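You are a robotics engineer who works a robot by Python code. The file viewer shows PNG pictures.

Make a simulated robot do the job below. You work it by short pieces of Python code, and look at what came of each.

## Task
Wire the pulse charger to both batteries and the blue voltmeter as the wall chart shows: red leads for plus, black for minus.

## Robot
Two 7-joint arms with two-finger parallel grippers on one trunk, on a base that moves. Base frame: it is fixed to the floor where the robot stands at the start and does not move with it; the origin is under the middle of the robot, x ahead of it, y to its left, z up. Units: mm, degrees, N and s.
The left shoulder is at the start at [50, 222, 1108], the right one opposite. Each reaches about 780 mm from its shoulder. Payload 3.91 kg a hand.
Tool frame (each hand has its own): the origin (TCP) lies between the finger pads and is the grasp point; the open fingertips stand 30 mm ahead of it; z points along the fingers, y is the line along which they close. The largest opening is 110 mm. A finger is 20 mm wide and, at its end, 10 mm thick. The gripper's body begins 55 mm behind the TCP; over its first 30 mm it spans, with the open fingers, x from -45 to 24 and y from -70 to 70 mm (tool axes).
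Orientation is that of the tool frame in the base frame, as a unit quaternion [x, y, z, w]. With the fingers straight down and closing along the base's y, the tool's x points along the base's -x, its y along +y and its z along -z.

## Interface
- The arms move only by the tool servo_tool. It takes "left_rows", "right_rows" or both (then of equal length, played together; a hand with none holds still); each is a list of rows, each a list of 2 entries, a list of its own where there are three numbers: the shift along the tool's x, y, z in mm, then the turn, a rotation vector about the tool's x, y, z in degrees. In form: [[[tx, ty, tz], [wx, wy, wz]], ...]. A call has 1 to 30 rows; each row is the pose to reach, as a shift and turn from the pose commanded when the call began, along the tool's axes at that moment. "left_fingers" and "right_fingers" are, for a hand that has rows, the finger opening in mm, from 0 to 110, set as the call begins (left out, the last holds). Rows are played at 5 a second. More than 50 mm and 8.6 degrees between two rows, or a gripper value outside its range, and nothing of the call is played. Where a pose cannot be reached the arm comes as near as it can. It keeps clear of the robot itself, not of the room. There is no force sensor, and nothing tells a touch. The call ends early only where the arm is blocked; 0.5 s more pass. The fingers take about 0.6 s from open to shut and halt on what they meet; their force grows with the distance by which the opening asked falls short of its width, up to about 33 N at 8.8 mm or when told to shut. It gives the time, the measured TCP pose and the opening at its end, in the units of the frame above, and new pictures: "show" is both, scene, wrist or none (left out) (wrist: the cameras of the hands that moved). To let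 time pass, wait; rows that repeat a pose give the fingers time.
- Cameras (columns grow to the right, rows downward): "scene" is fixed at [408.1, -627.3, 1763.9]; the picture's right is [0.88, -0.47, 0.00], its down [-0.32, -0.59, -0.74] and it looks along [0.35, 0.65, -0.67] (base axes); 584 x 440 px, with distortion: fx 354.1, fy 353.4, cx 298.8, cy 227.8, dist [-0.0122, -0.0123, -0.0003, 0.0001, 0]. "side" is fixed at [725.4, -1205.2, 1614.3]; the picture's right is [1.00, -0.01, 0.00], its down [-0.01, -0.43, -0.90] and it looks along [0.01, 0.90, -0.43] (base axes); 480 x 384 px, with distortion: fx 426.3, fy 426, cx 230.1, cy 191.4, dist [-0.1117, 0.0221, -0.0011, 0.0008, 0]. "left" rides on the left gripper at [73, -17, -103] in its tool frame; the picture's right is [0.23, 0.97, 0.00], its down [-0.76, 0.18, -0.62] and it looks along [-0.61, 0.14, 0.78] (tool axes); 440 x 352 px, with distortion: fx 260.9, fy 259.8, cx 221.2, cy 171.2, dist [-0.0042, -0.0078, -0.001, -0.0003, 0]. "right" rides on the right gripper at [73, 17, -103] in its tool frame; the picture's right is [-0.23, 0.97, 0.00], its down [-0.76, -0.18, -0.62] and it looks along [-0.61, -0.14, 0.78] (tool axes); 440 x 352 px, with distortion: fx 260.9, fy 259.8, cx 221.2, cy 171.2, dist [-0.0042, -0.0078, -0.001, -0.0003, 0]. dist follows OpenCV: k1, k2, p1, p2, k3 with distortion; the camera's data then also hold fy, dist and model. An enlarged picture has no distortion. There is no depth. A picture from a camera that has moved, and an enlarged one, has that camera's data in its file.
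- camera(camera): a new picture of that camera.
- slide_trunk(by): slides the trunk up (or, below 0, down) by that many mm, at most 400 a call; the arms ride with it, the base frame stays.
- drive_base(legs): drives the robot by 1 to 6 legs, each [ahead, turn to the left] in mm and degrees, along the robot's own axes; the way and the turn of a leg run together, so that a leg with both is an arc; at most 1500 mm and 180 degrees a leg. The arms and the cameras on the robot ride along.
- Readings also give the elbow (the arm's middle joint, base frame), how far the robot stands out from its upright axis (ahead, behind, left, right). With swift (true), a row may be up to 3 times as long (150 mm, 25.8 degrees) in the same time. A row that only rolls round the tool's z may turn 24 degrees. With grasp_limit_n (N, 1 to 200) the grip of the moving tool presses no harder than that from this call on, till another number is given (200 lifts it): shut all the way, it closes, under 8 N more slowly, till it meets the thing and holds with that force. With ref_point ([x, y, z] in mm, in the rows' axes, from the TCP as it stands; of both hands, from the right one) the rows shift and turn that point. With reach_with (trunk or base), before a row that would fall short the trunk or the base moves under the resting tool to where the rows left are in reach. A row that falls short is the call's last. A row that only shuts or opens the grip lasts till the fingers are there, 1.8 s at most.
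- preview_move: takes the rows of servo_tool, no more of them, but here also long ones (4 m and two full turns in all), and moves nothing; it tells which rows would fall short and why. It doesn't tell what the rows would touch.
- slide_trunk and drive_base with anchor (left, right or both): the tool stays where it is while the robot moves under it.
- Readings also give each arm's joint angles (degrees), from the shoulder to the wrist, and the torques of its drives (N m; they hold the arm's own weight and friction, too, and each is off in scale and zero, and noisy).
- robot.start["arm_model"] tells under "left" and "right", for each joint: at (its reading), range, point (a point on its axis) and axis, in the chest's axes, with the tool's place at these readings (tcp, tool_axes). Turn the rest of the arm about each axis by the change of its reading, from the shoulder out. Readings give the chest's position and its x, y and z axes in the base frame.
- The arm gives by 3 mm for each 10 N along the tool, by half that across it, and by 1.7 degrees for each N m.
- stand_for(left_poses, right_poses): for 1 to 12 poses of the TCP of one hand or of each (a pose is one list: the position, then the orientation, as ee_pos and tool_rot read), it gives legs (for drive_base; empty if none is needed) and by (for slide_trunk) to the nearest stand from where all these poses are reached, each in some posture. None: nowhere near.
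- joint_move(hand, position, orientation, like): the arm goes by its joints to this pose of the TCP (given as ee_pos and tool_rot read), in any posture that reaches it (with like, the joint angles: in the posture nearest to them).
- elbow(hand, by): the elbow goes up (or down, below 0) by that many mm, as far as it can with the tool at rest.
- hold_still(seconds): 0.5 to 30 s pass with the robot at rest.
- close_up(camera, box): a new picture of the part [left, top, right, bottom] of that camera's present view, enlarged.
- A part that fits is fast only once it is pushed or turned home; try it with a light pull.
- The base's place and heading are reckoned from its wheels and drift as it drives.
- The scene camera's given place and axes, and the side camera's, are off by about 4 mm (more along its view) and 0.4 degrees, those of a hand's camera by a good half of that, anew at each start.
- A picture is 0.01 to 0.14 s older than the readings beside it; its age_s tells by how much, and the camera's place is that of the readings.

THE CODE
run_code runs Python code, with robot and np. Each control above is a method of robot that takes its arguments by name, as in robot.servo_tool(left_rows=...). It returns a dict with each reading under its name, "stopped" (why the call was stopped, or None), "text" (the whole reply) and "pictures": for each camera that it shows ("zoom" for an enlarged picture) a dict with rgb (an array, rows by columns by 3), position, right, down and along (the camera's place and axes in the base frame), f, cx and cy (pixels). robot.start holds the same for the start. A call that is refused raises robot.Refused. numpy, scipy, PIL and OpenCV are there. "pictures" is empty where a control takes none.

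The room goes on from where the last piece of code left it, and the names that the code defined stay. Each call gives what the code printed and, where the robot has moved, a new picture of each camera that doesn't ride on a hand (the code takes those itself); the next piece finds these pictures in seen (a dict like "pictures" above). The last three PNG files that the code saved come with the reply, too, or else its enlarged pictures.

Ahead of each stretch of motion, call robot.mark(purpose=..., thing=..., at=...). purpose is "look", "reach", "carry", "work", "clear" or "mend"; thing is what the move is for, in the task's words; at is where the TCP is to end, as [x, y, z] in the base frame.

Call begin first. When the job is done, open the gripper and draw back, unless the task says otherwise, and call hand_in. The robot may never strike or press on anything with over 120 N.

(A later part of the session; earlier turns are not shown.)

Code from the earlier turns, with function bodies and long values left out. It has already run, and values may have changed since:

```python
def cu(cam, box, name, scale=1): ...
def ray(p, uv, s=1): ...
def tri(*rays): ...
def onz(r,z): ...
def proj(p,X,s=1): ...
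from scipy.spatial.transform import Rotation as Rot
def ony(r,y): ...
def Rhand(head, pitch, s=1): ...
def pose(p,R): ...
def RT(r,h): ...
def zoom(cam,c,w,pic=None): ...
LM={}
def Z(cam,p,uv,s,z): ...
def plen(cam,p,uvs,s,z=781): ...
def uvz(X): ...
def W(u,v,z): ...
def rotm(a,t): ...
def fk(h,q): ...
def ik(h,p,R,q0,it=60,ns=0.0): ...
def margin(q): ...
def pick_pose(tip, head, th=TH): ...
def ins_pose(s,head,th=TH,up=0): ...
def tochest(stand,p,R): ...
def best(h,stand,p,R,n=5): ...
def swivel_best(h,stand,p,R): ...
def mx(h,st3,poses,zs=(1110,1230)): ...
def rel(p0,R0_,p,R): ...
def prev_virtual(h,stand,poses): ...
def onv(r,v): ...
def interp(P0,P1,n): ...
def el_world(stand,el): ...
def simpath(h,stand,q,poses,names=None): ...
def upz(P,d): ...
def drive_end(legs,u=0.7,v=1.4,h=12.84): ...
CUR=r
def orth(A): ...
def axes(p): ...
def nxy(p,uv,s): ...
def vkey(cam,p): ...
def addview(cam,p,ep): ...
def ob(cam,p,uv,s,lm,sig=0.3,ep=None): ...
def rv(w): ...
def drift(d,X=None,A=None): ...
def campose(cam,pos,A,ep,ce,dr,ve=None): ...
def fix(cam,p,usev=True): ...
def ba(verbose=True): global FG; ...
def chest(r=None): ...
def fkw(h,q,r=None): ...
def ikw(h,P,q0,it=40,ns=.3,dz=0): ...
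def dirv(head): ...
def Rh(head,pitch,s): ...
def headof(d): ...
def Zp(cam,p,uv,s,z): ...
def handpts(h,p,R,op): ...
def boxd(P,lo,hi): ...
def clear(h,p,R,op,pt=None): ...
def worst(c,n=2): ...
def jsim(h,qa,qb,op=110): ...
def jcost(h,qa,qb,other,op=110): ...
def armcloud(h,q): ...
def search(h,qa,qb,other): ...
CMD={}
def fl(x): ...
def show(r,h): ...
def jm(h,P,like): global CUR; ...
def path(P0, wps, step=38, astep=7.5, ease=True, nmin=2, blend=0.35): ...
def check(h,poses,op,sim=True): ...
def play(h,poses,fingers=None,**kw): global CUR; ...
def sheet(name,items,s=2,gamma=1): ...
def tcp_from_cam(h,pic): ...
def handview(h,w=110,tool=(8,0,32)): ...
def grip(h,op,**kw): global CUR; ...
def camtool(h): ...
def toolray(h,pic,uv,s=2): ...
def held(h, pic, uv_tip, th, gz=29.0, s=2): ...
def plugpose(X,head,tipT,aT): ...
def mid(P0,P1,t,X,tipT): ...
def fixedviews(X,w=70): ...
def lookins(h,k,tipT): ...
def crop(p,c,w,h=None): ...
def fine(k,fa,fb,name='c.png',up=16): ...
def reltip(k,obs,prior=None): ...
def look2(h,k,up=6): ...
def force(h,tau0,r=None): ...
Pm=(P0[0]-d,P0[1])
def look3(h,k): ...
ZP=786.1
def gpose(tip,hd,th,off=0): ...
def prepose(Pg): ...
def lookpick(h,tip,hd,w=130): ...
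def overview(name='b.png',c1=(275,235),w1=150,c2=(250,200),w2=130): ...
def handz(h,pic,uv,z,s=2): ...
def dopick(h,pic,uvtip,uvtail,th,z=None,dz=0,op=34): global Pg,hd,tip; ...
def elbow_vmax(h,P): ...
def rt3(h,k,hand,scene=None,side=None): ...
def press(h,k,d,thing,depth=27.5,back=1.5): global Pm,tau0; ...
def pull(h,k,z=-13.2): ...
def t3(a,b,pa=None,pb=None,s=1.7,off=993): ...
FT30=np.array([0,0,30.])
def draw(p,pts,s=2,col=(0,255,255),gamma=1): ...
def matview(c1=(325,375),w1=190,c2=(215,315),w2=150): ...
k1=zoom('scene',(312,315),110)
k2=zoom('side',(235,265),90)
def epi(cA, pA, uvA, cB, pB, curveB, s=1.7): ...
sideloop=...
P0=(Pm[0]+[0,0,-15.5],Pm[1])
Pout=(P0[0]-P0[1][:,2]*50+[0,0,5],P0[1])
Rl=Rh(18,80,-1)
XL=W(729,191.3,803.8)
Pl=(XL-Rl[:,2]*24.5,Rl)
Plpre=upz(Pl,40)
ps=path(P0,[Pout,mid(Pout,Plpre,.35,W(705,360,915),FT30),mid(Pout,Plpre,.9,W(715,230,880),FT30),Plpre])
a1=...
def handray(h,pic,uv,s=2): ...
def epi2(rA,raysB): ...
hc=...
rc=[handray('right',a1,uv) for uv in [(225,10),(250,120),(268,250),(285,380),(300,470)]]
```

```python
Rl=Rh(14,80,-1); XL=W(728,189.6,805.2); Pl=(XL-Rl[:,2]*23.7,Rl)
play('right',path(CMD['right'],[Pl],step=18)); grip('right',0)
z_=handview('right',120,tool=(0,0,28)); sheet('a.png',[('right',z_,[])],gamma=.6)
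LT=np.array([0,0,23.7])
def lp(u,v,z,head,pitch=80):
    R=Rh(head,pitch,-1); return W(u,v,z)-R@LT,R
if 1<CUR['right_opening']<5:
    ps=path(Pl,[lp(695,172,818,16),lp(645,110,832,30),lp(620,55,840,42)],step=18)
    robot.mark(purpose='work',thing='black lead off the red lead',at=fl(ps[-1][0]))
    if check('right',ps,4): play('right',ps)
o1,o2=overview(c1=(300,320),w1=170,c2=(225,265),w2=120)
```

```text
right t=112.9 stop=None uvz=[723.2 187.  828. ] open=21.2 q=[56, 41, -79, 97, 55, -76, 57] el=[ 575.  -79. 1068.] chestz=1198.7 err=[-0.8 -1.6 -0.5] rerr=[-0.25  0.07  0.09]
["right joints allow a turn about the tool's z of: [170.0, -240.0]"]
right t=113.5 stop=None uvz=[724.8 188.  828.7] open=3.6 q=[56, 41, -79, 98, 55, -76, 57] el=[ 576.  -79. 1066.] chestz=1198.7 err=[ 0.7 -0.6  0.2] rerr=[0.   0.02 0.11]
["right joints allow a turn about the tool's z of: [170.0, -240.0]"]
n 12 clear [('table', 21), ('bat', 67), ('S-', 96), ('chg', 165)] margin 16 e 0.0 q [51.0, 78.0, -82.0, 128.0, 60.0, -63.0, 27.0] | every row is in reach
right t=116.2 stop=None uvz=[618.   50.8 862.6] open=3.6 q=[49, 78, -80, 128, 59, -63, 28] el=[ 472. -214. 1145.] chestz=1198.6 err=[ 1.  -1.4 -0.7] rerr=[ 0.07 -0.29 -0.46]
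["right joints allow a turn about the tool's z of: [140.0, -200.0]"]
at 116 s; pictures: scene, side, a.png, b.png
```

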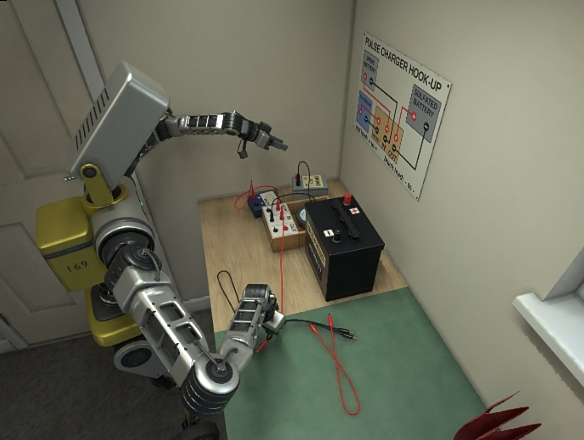

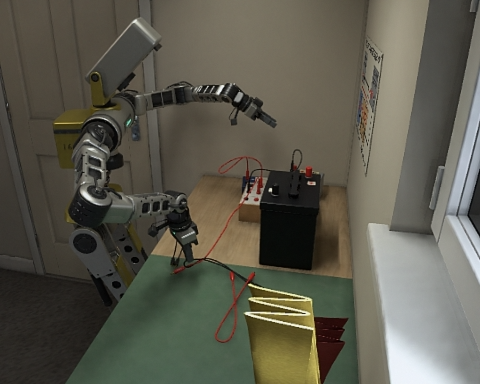

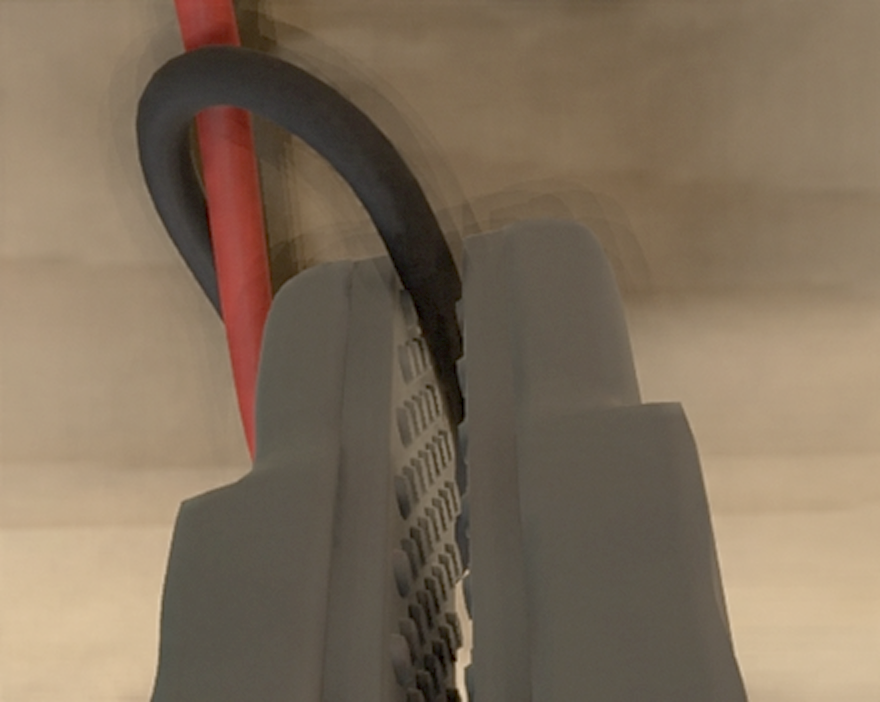

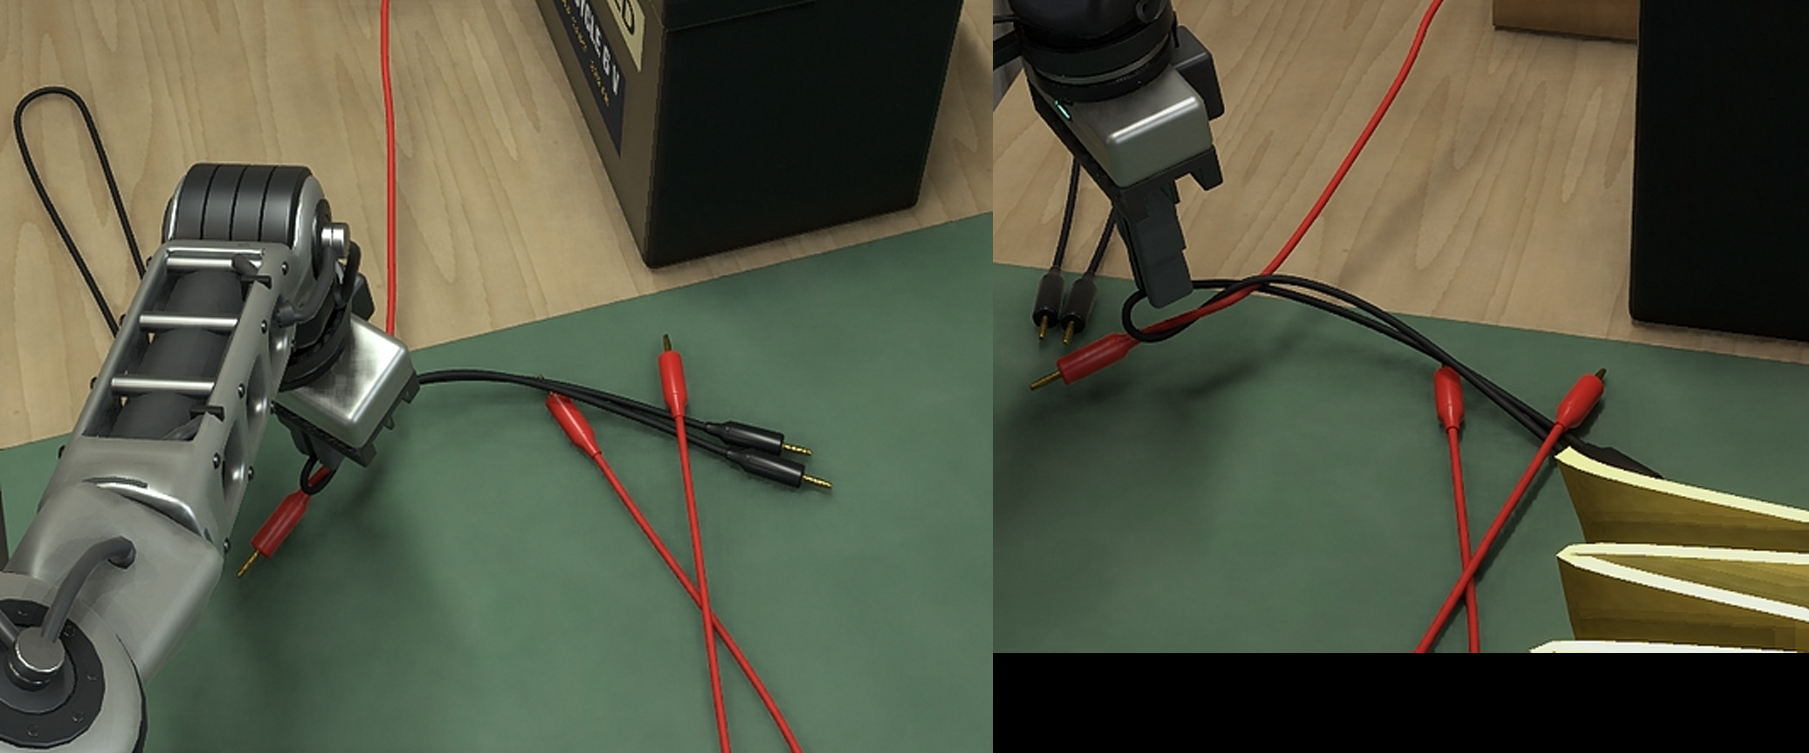

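```python
tau0=np.array(CUR['right_joint torques'])
ps=path(CMD['right'],[lp(597,0,842,52)],step=12)
if check('right',ps,4): play('right',ps)
print('dtau',np.array(CUR['right_joint torques'])-tau0)
k1=zoom('scene',(275,325),110); k2=zoom('side',(192,262),80); sheet('b.png',[('scene',k1,[]),('side',k2,[])],s=1.7,gamma=.8)
z_=handview('right',220,tool=(0,0,28)); sheet('a.png',[('right',z_,[])],gamma=.6)
```

```text
n 7 clear [('table', 53), ('bat', 186), ('S-', 232), ('chg', 337)] margin 14 e 0.0 q [45.0, 91.0, -81.0, 129.0, 65.0, -53.0, 7.0] | every row is in reach
right t=118.0 stop=None uvz=[594.8  -2.5 864.7] open=3.6 q=[46, 91, -82, 129, 65, -53, 7] el=[ 423. -235. 1188.] chestz=1198.7 err=[ 0.4  0.8 -0.6] rerr=[ 0.19 -0.14  0.15]
["right joints allow a turn about the tool's z of: [160.0, -180.0]"]
dtau [-1.69  1.95 -0.34 -0.77  0.19 -0.13 -0.07]
at 118 s; pictures: scene, side, b.png, a.png
```

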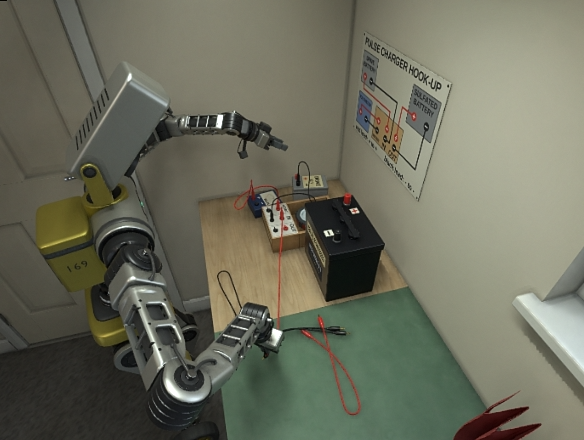

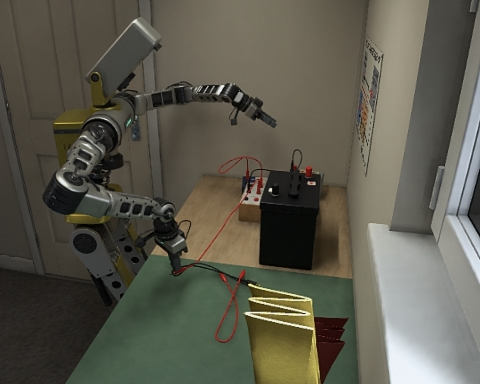

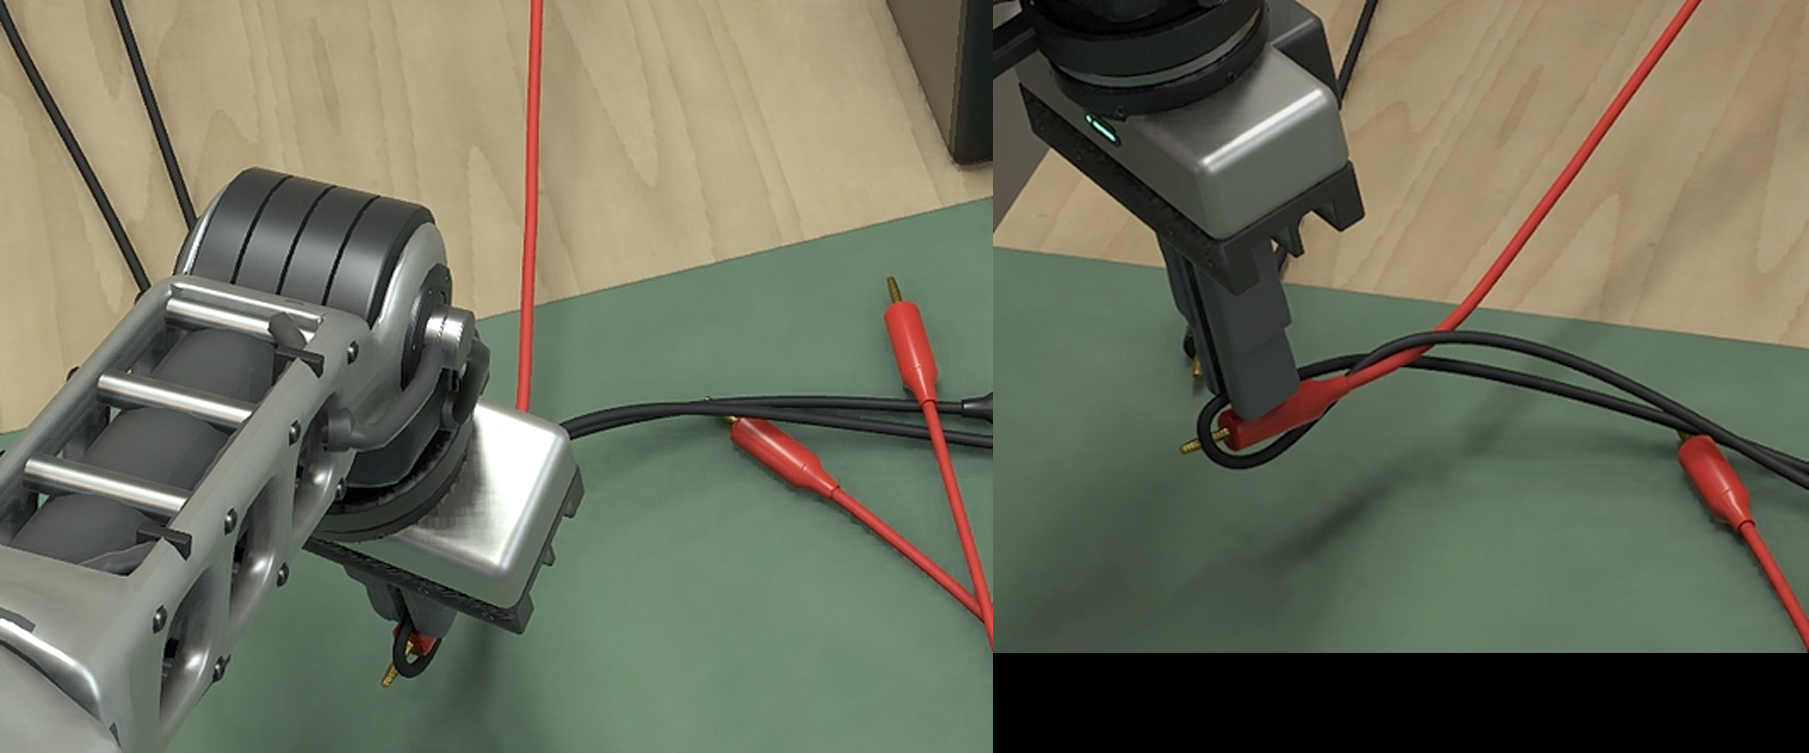

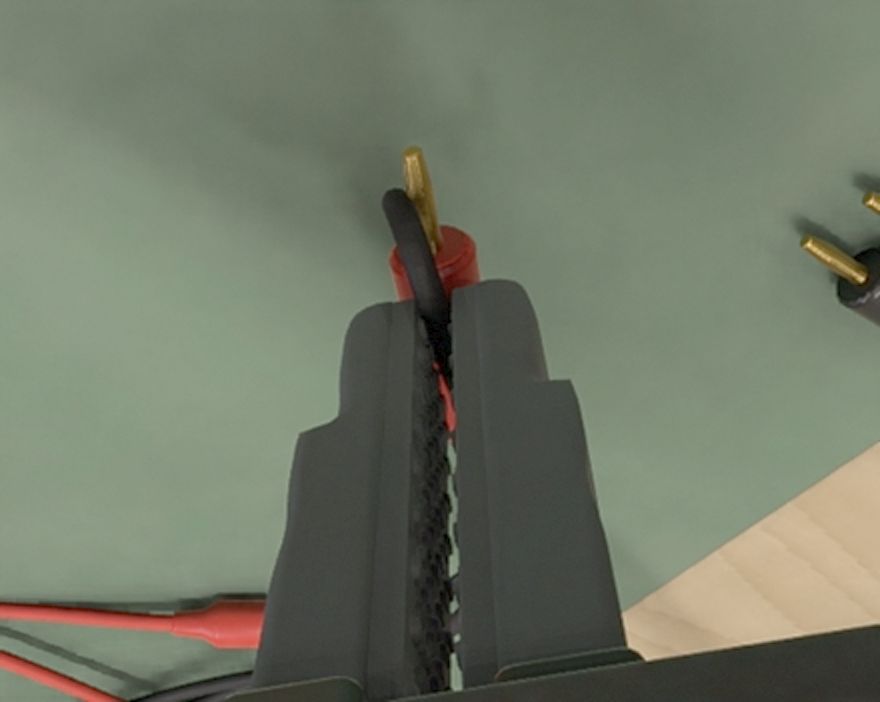

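```python
tau0=np.array(CUR['right_joint torques'])
ps=path(CMD['right'],[lp(584,-33,843,55)],step=10)
if check('right',ps,4): play('right',ps)
print('dtau',np.array(CUR['right_joint torques'])-tau0)
k1=zoom('scene',(285,222),97); k2=zoom('side',(192,268),80); sheet('b.png',[('scene',k1,[LM['I+'],LM['O+'],LM['O-']]),('side',k2,[])],s=1.7,gamma=.8)
```

```text
n 6 clear [('table', 55), ('bat', 230), ('S-', 279), ('chg', 405)] margin 14 e 0.0 q [43.0, 97.0, -82.0, 129.0, 69.0, -48.0, -3.0] | every row is in reach
right t=119.7 stop=None uvz=[582.5 -36.6 867.3] open=3.6 q=[45, 98, -83, 129, 69, -48, -3] el=[ 402. -243. 1215.] chestz=1198.6 err=[ 0.9 -0.2  1. ] rerr=[ 0.1  -0.02 -0.05]
["right joints allow a turn about the tool's z of: [170.0, -170.0]"]
dtau [-0.73 -0.01  0.09 -0.09  0.03  0.27  0.02]
at 120 s; pictures: scene, side, b.png
```

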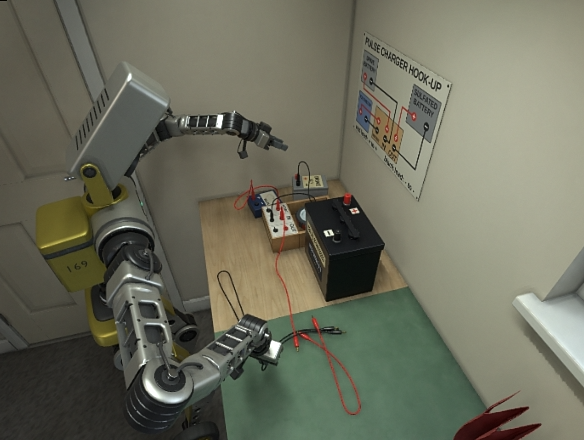

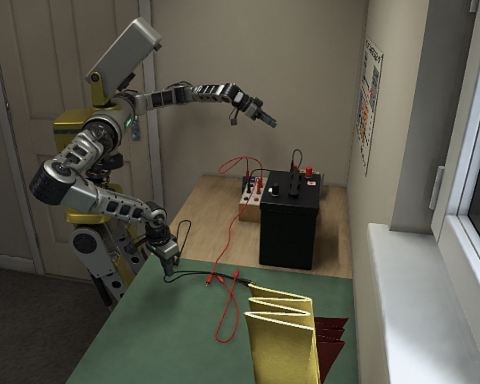

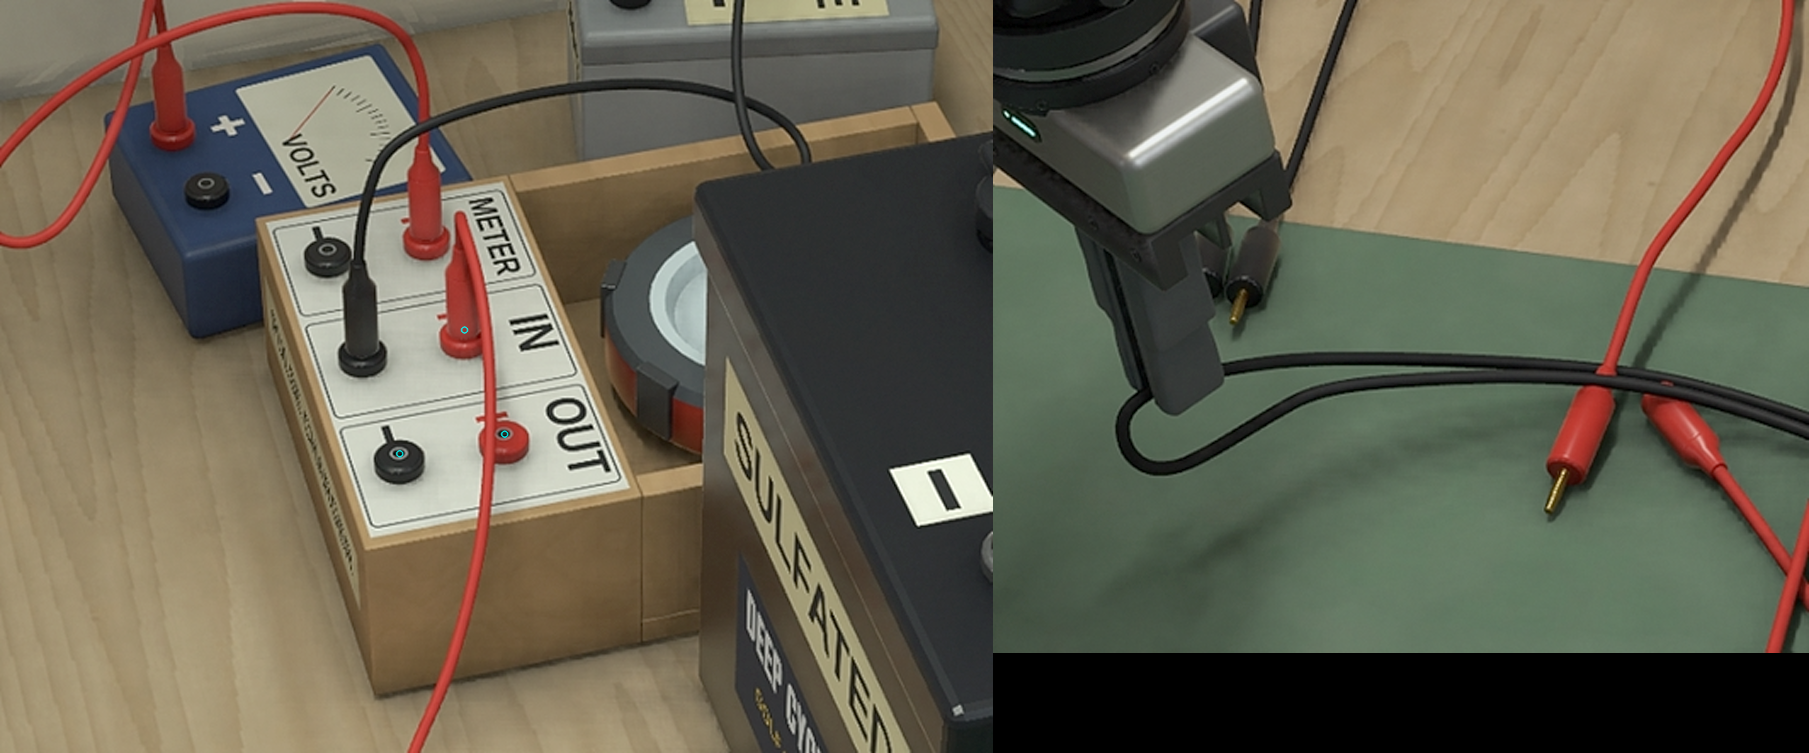

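```python
k1=zoom('scene',(308,340),97); k2=zoom('side',(222,282),80); sheet('b.png',[('scene',k1,[]),('side',k2,[])],s=1.7,gamma=.7)
Rr=robot.camera(camera='right')['pictures']['right']; sheet('a.png',[('right',Rr,[])],s=2.4,gamma=.7)
o1,o2=overview('c.png',c1=(320,360),w1=210,c2=(215,300),w2=170)
```

```text
at 120 s; pictures: b.png, a.png, c.png
```

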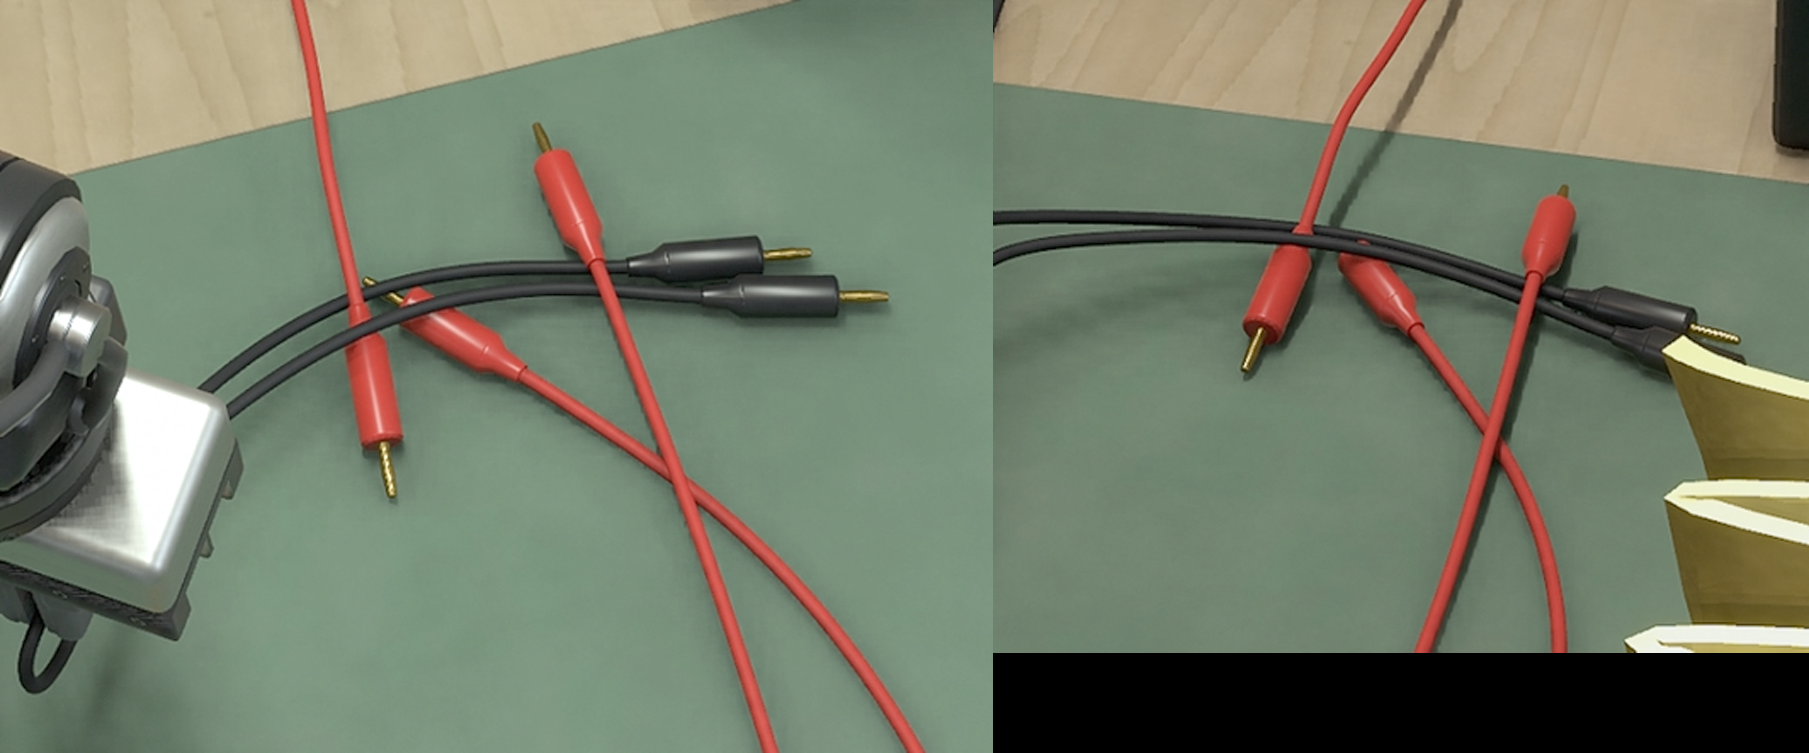

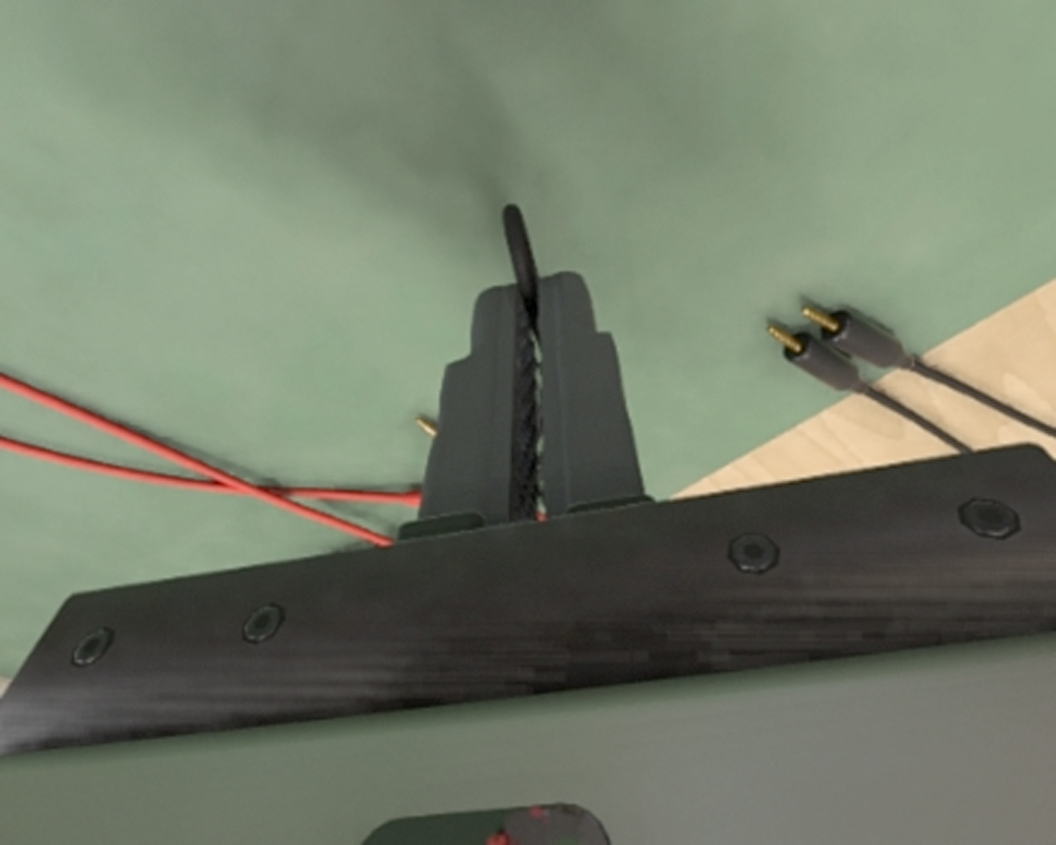

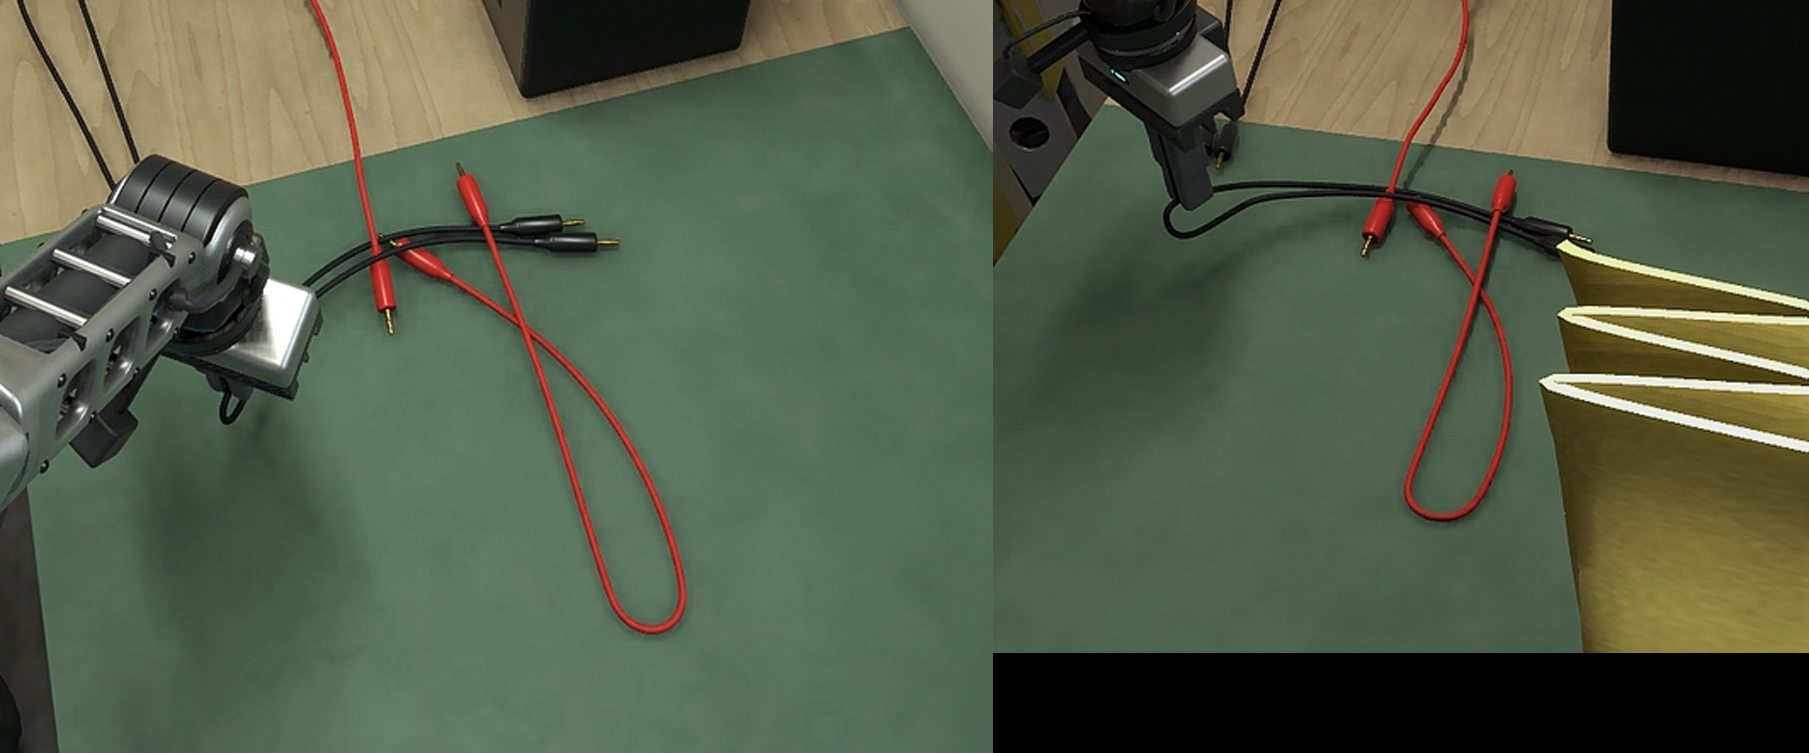

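```python
def lp2(u,v,z,head,roll,pitch=80):
    R=Rot.from_rotvec(dirv(head)*np.radians(-roll)).as_matrix()@Rh(head,pitch,-1); return W(u,v,z)-R@LT,R
Pt=lp2(495,-350,822,70,32); print(uvz(Pt[1][:,2]))
psA=path(CMD['right'],[lp2(535,-90,838,48,10),lp2(495,-175,832,50,20)],step=20)
psB=path(psA[-1],[lp2(490,-260,826,60,28),Pt],step=24)
if check('right',psA+psB,4): play('right',psA)
o1,o2=overview('b.png',c1=(300,360),w1=170,c2=(200,295),w2=130)
```

```text
[ 0.55 -0.02 -0.84]
n 19 clear [('table', 29), ('bat', 267), ('S-', 317), ('chg', 446)] margin 7 e 0.0 q [81.0, 129.0, -132.0, 89.0, -25.0, 21.0, 25.0] | every row is in reach
right t=122.8 stop=None uvz=[ 486.7 -172.1  854.7] open=3.6 q=[52, 122, -118, 131, 11, -24, 25] el=[ 292. -234. 1276.] chestz=1199.3 err=[0.5 0.9 0.8] rerr=[0.03 0.08 0.01]
["right joints allow a turn about the tool's z of: [210.0, -300.0]"]
at 123 s; pictures: scene, side, b.png
```

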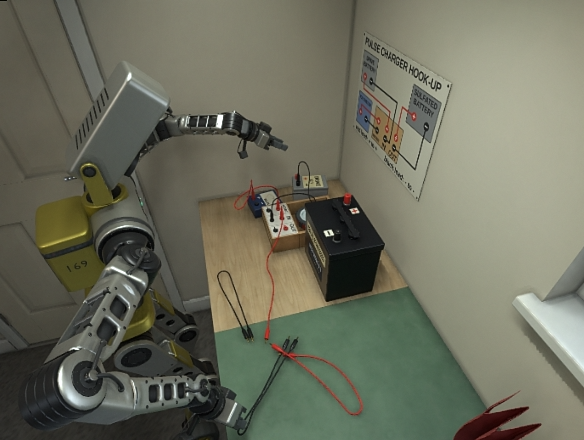

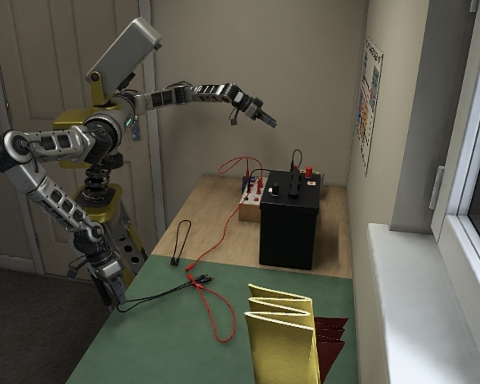

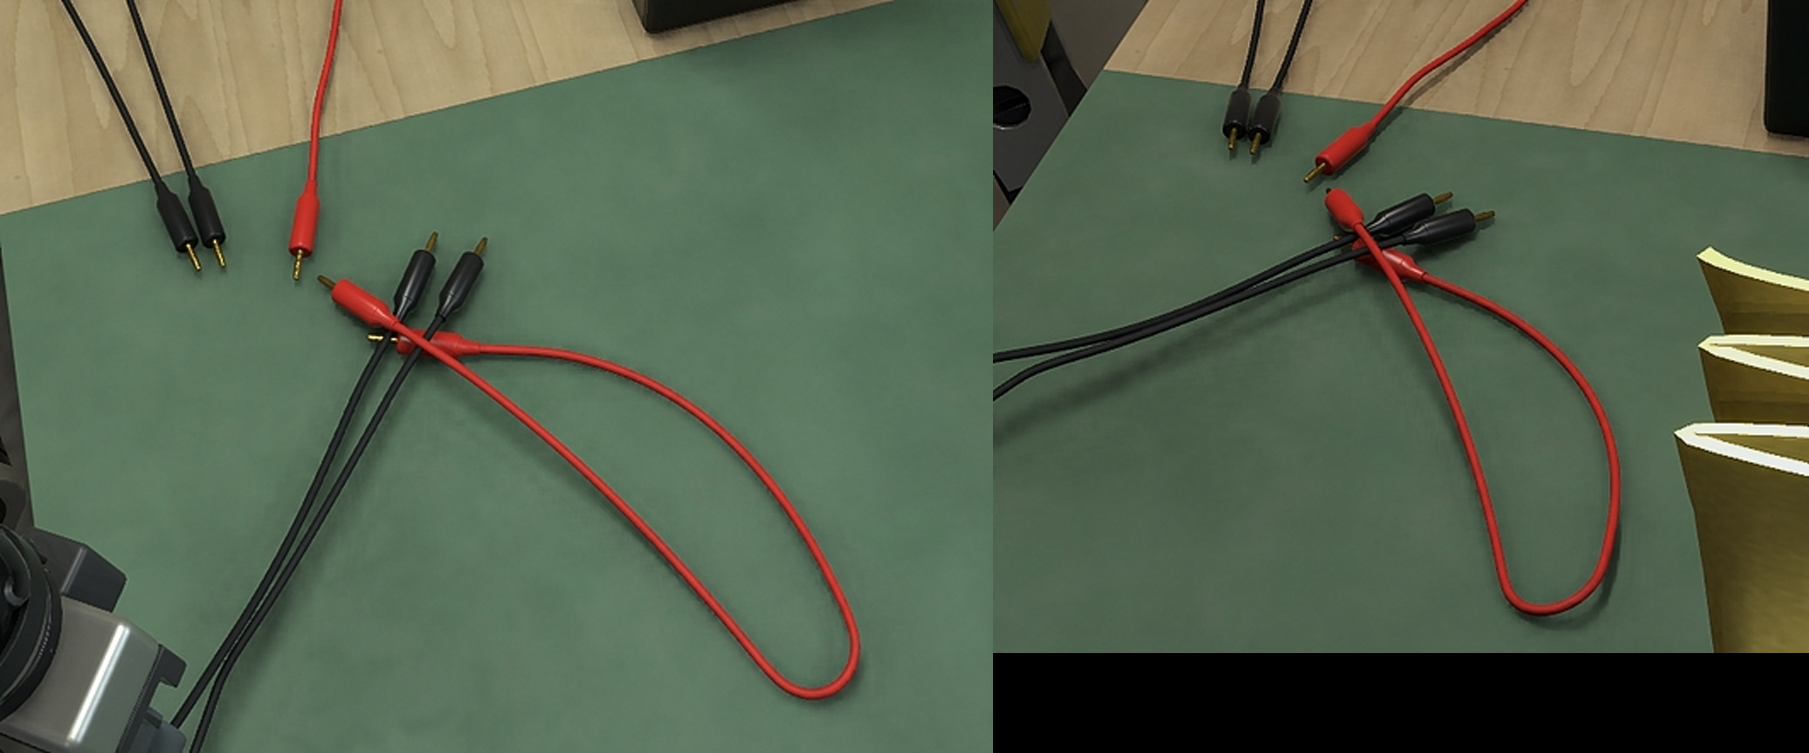

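```python
k1=zoom('scene',(272,340),97); k2=zoom('side',(192,275),80); sheet('b.png',[('scene',k1,[]),('side',k2,[])],s=1.7,gamma=.7)
tip=Zp('scene',o1,(296,278),1.7,ZP); tail=Zp('scene',o1,(312,181),1.7,ZP); hd=headof(tip-tail); print(uvz(tip),hd,np.linalg.norm(tip-tail))
for th_ in (56,62):
    Pg=gpose(tip,hd,th_)
    for dz in (0,-50,-90):
        q,e,pt=ikw('left',Pg,[56,-14,-80,41,90,-81,79],dz=dz); print(th_,dz,q.round(),round(e,1),uvz(pt[3]).round())
tT=np.array([25.4,0,46.1]); aa=np.array([.829,0,.559])
for k,hs in (('S+',(-25,-10)),('S-',(-40,-20))):
    for hh in hs:
        for dz in (0,-70):
            P=plugpose(LM[k],hh,tT,aa); q,e,pt=ikw('left',P,[80,10,-80,60,40,-60,60],dz=dz); print(k,hh,dz,q.round(),round(e,1))
```

```text
[600.88  50.67 786.1 ] -110.04166581267359 58.053005030176
56 0 [ 53. -22. -85.  43.  85. -62. 112.] 0.0 [ 474.  409. 1040.]
56 -50 [ 59. -19. -85.  54.  86. -64. 120.] 0.0 [ 490.  429. 1008.]
56 -90 [ 64. -17. -85.  59.  89. -66. 126.] 0.0 [502. 439. 988.]
62 0 [ 54. -23. -86.  43.  79. -64. 118.] 16.0 [ 476.  404. 1045.]
62 -50 [ 60. -21. -86.  53.  82. -67. 125.] 0.0 [ 492.  417. 1016.]
62 -90 [ 66. -20. -86.  58.  86. -69. 130.] 0.0 [504. 426. 998.]
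S+ -25 0 [ 86.  -0. -74.  40.  76. -41.  -1.] 0.0
S+ -25 -70 [ 93.  -2. -71.  35.  79. -47.  -3.] 0.0
S+ -10 0 [ 87.  -2. -78.  45.  53. -45.  32.] 0.0
S+ -10 -70 [ 94.  -4. -76.  41.  60. -50.  27.] 0.0
S- -40 0 [ 86.  -3. -80.  63.  69. -42.  15.] 0.0
S- -40 -70 [ 93.  -4. -77.  60.  75. -48.  13.] 0.0
S- -20 0 [ 87.  -8. -83.  66.  44. -54.  51.] 0.0
S- -20 -70 [ 96.  -8. -81.  63.  54. -57.  47.] 0.0
at 123 s; pictures: b.png
```

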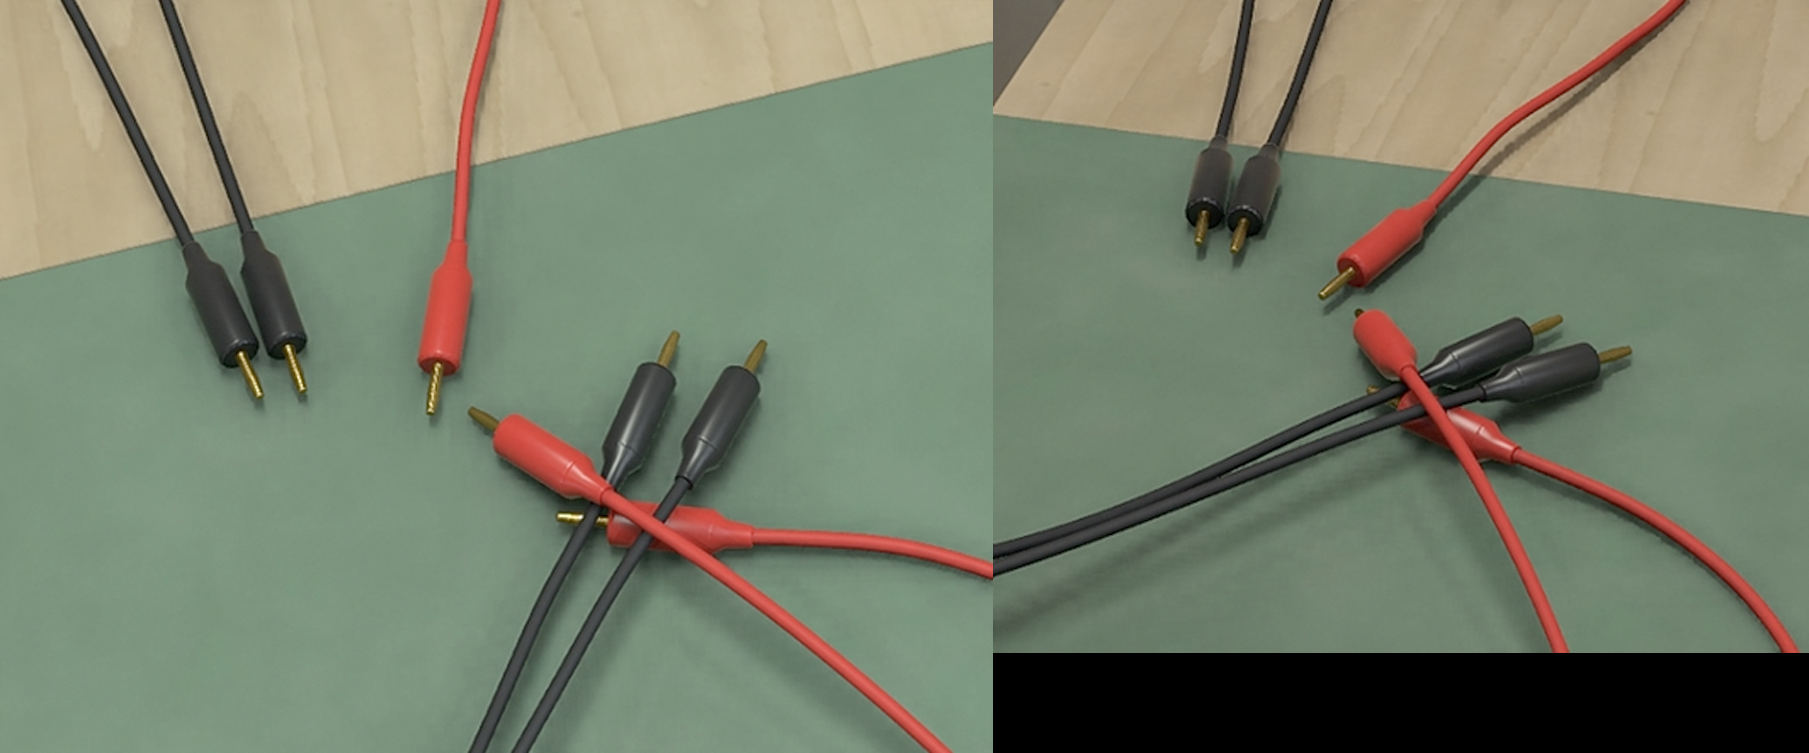

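```python
Pdn=lp2(497,-175,812,50,28)
Pw=(W(680,-115,1035),Rh(125,56,1))
psA=path(CMD['right'],[Pdn],step=14)
psB=path(Pdn,[(Pdn[0]-Pdn[1][:,2]*30+[0,0,35],Pdn[1]),mid(Pdn,Pw,.5,W(600,-140,950),FT30),Pw])
if check('right',psA+psB,24):
    robot.mark(purpose='carry',thing='black lead onto the mat',at=fl(Pdn[0]))
    play('right',psA); grip('right',26)
    robot.mark(purpose='clear',thing='black lead',at=fl(Pw[0]))
    play('right',psB)
o1,o2=overview('b.png',c1=(300,360),w1=170,c2=(200,295),w2=130)
```

```text
n 24 clear [('table', 15), ('bat', 236), ('S-', 285), ('back', 329)] margin 2 e 0.0 q [-27.0, 104.0, 11.0, 80.0, 136.0, -93.0, 58.0] | every row is in reach
right t=123.9 stop=None uvz=[ 486.9 -171.2  832.4] open=3.6 q=[70, 122, -138, 130, -8, -33, 32] el=[ 265. -235. 1234.] chestz=1199.3 err=[ 1.  -0.1 -0.2] rerr=[-0.1   0.07 -0.05]
["right joints allow a turn about the tool's z of: [190.0, -260.0]"]
right t=124.5 stop=None uvz=[ 486.7 -171.2  832.5] open=25.7 q=[70, 122, -138, 130, -8, -33, 32] el=[ 263. -235. 1236.] chestz=1199.3 err=[ 0.8 -0.1 -0.1] rerr=[-0.1   0.07 -0.05]
["right joints allow a turn about the tool's z of: [190.0, -260.0]"]
right t=128.9 stop=None uvz=[ 679.6 -114.8 1035.1] open=25.7 q=[45, 83, -41, 80, 116, -107, 69] el=[ 453. -228. 1178.] chestz=1199.6 err=[-0.4  0.2  0.1] rerr=[0.07 0.16 0.06]
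["right joints allow a turn about the tool's z of: [100.0, -240.0]"]
at 129 s; pictures: scene, side, b.png
```

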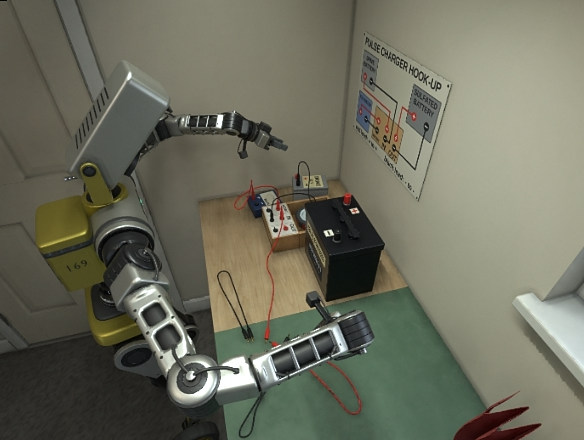

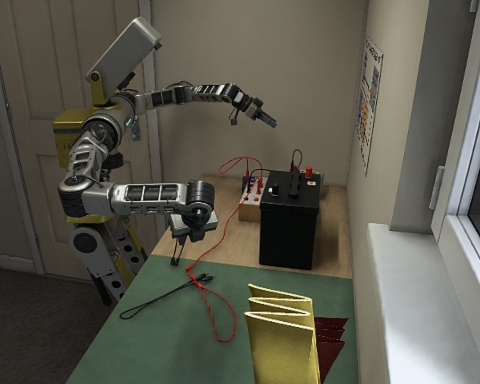

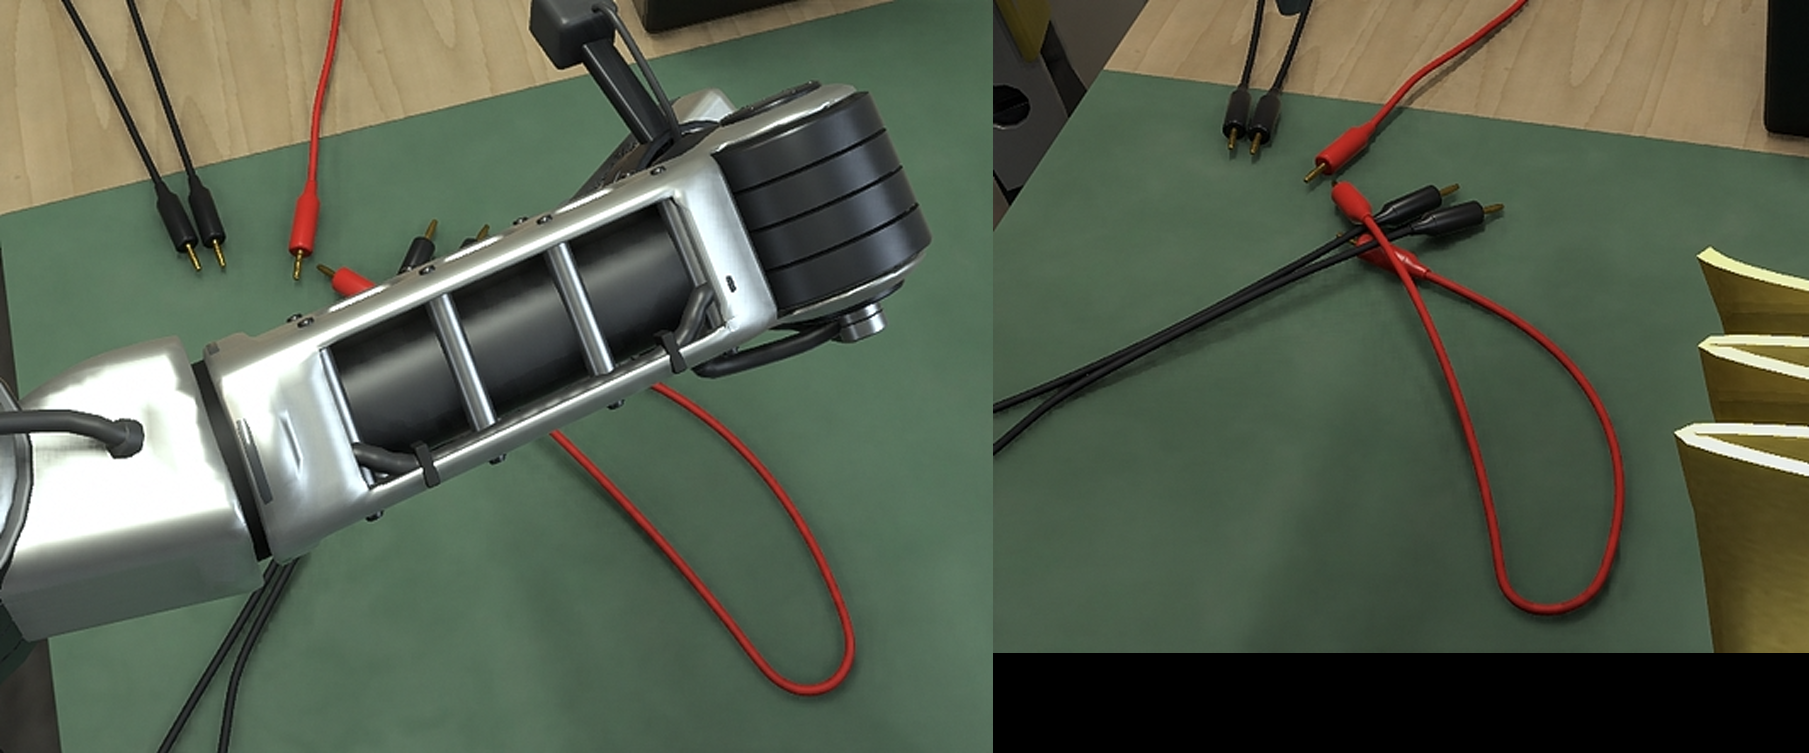

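```python
th=53; Pg=gpose(tip,hd,th); Ppre=prepose(Pg)
robot.mark(purpose='reach',thing='other plug of the IN plus lead',at=fl(Pg[0]))
r=robot.slide_trunk(by=-70); CUR=r
for h in CMD: CMD[h]=upz(CMD[h],-70); show(r,h)
P0=CMD['left']
ps=path(P0,[mid(P0,Ppre,.15,W(720,520,1075),FT30),mid(P0,Ppre,.5,W(620,300,1000),FT30),upz(Ppre,40),Ppre]); ok=check('left',ps+[Pg],34)
print(max(elbow_vmax('left',P) for P in ps))
```

```text
right t=130.4 stop=None uvz=[ 680.1 -114.6  965.7] open=25.7 q=[47, 84, -43, 80, 117, -107, 69] el=[ 456. -223. 1108.] chestz=1129.8 err=[0.1 0.4 0.7] rerr=[-0.09  0.06  0.13]
left t=130.4 stop=None uvz=[ 782.6  624.8 1065.5] open=34.2 q=[87, 50, -79, 98, 48, -60, 52] el=[ 382.  740. 1123.] chestz=1129.8 err=[-2.4 -0.2  0.5] rerr=[-0.11 -0.13  0.17]
n 21 clear [('table', 0), ('wall', 35), ('bat', 106), ('S-', 135)] margin 6 e 0.0 q [64.0, -16.0, -90.0, 57.0, 96.0, -61.0, 121.0] | every row is in reach
740.6037797285842
at 130 s; pictures: scene, side
```

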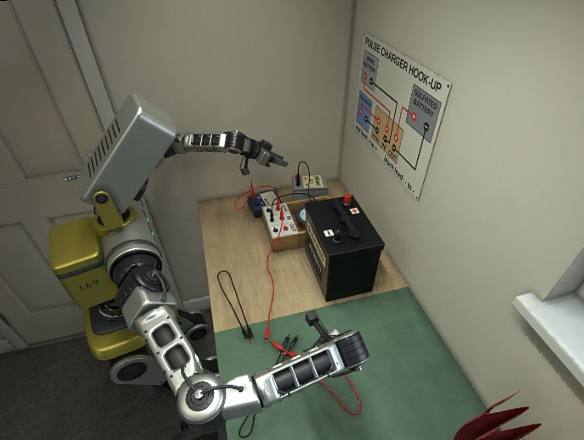

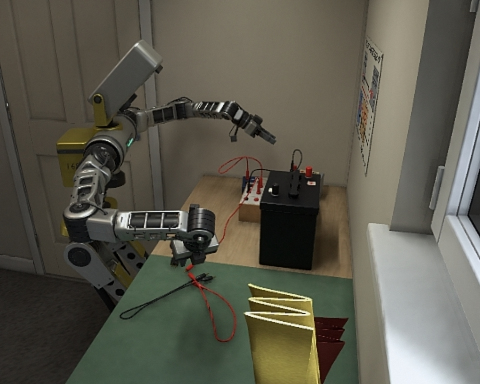

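```python
play('left',ps)
a1=lookpick('left',tip,hd)
```

```text
left t=134.7 stop=None uvz=[621.  110.  859.5] open=34.2 q=[61, -14, -76, 65, 85, -72, 126] el=[500. 456. 995.] chestz=1129.1 err=[-1.5  0.1  0.3] rerr=[ 0.1  -0.02 -0.05]
["left joints allow a turn about the tool's z of: [290.0, -50.0]"]
at 135 s; pictures: scene, side, a.png
```

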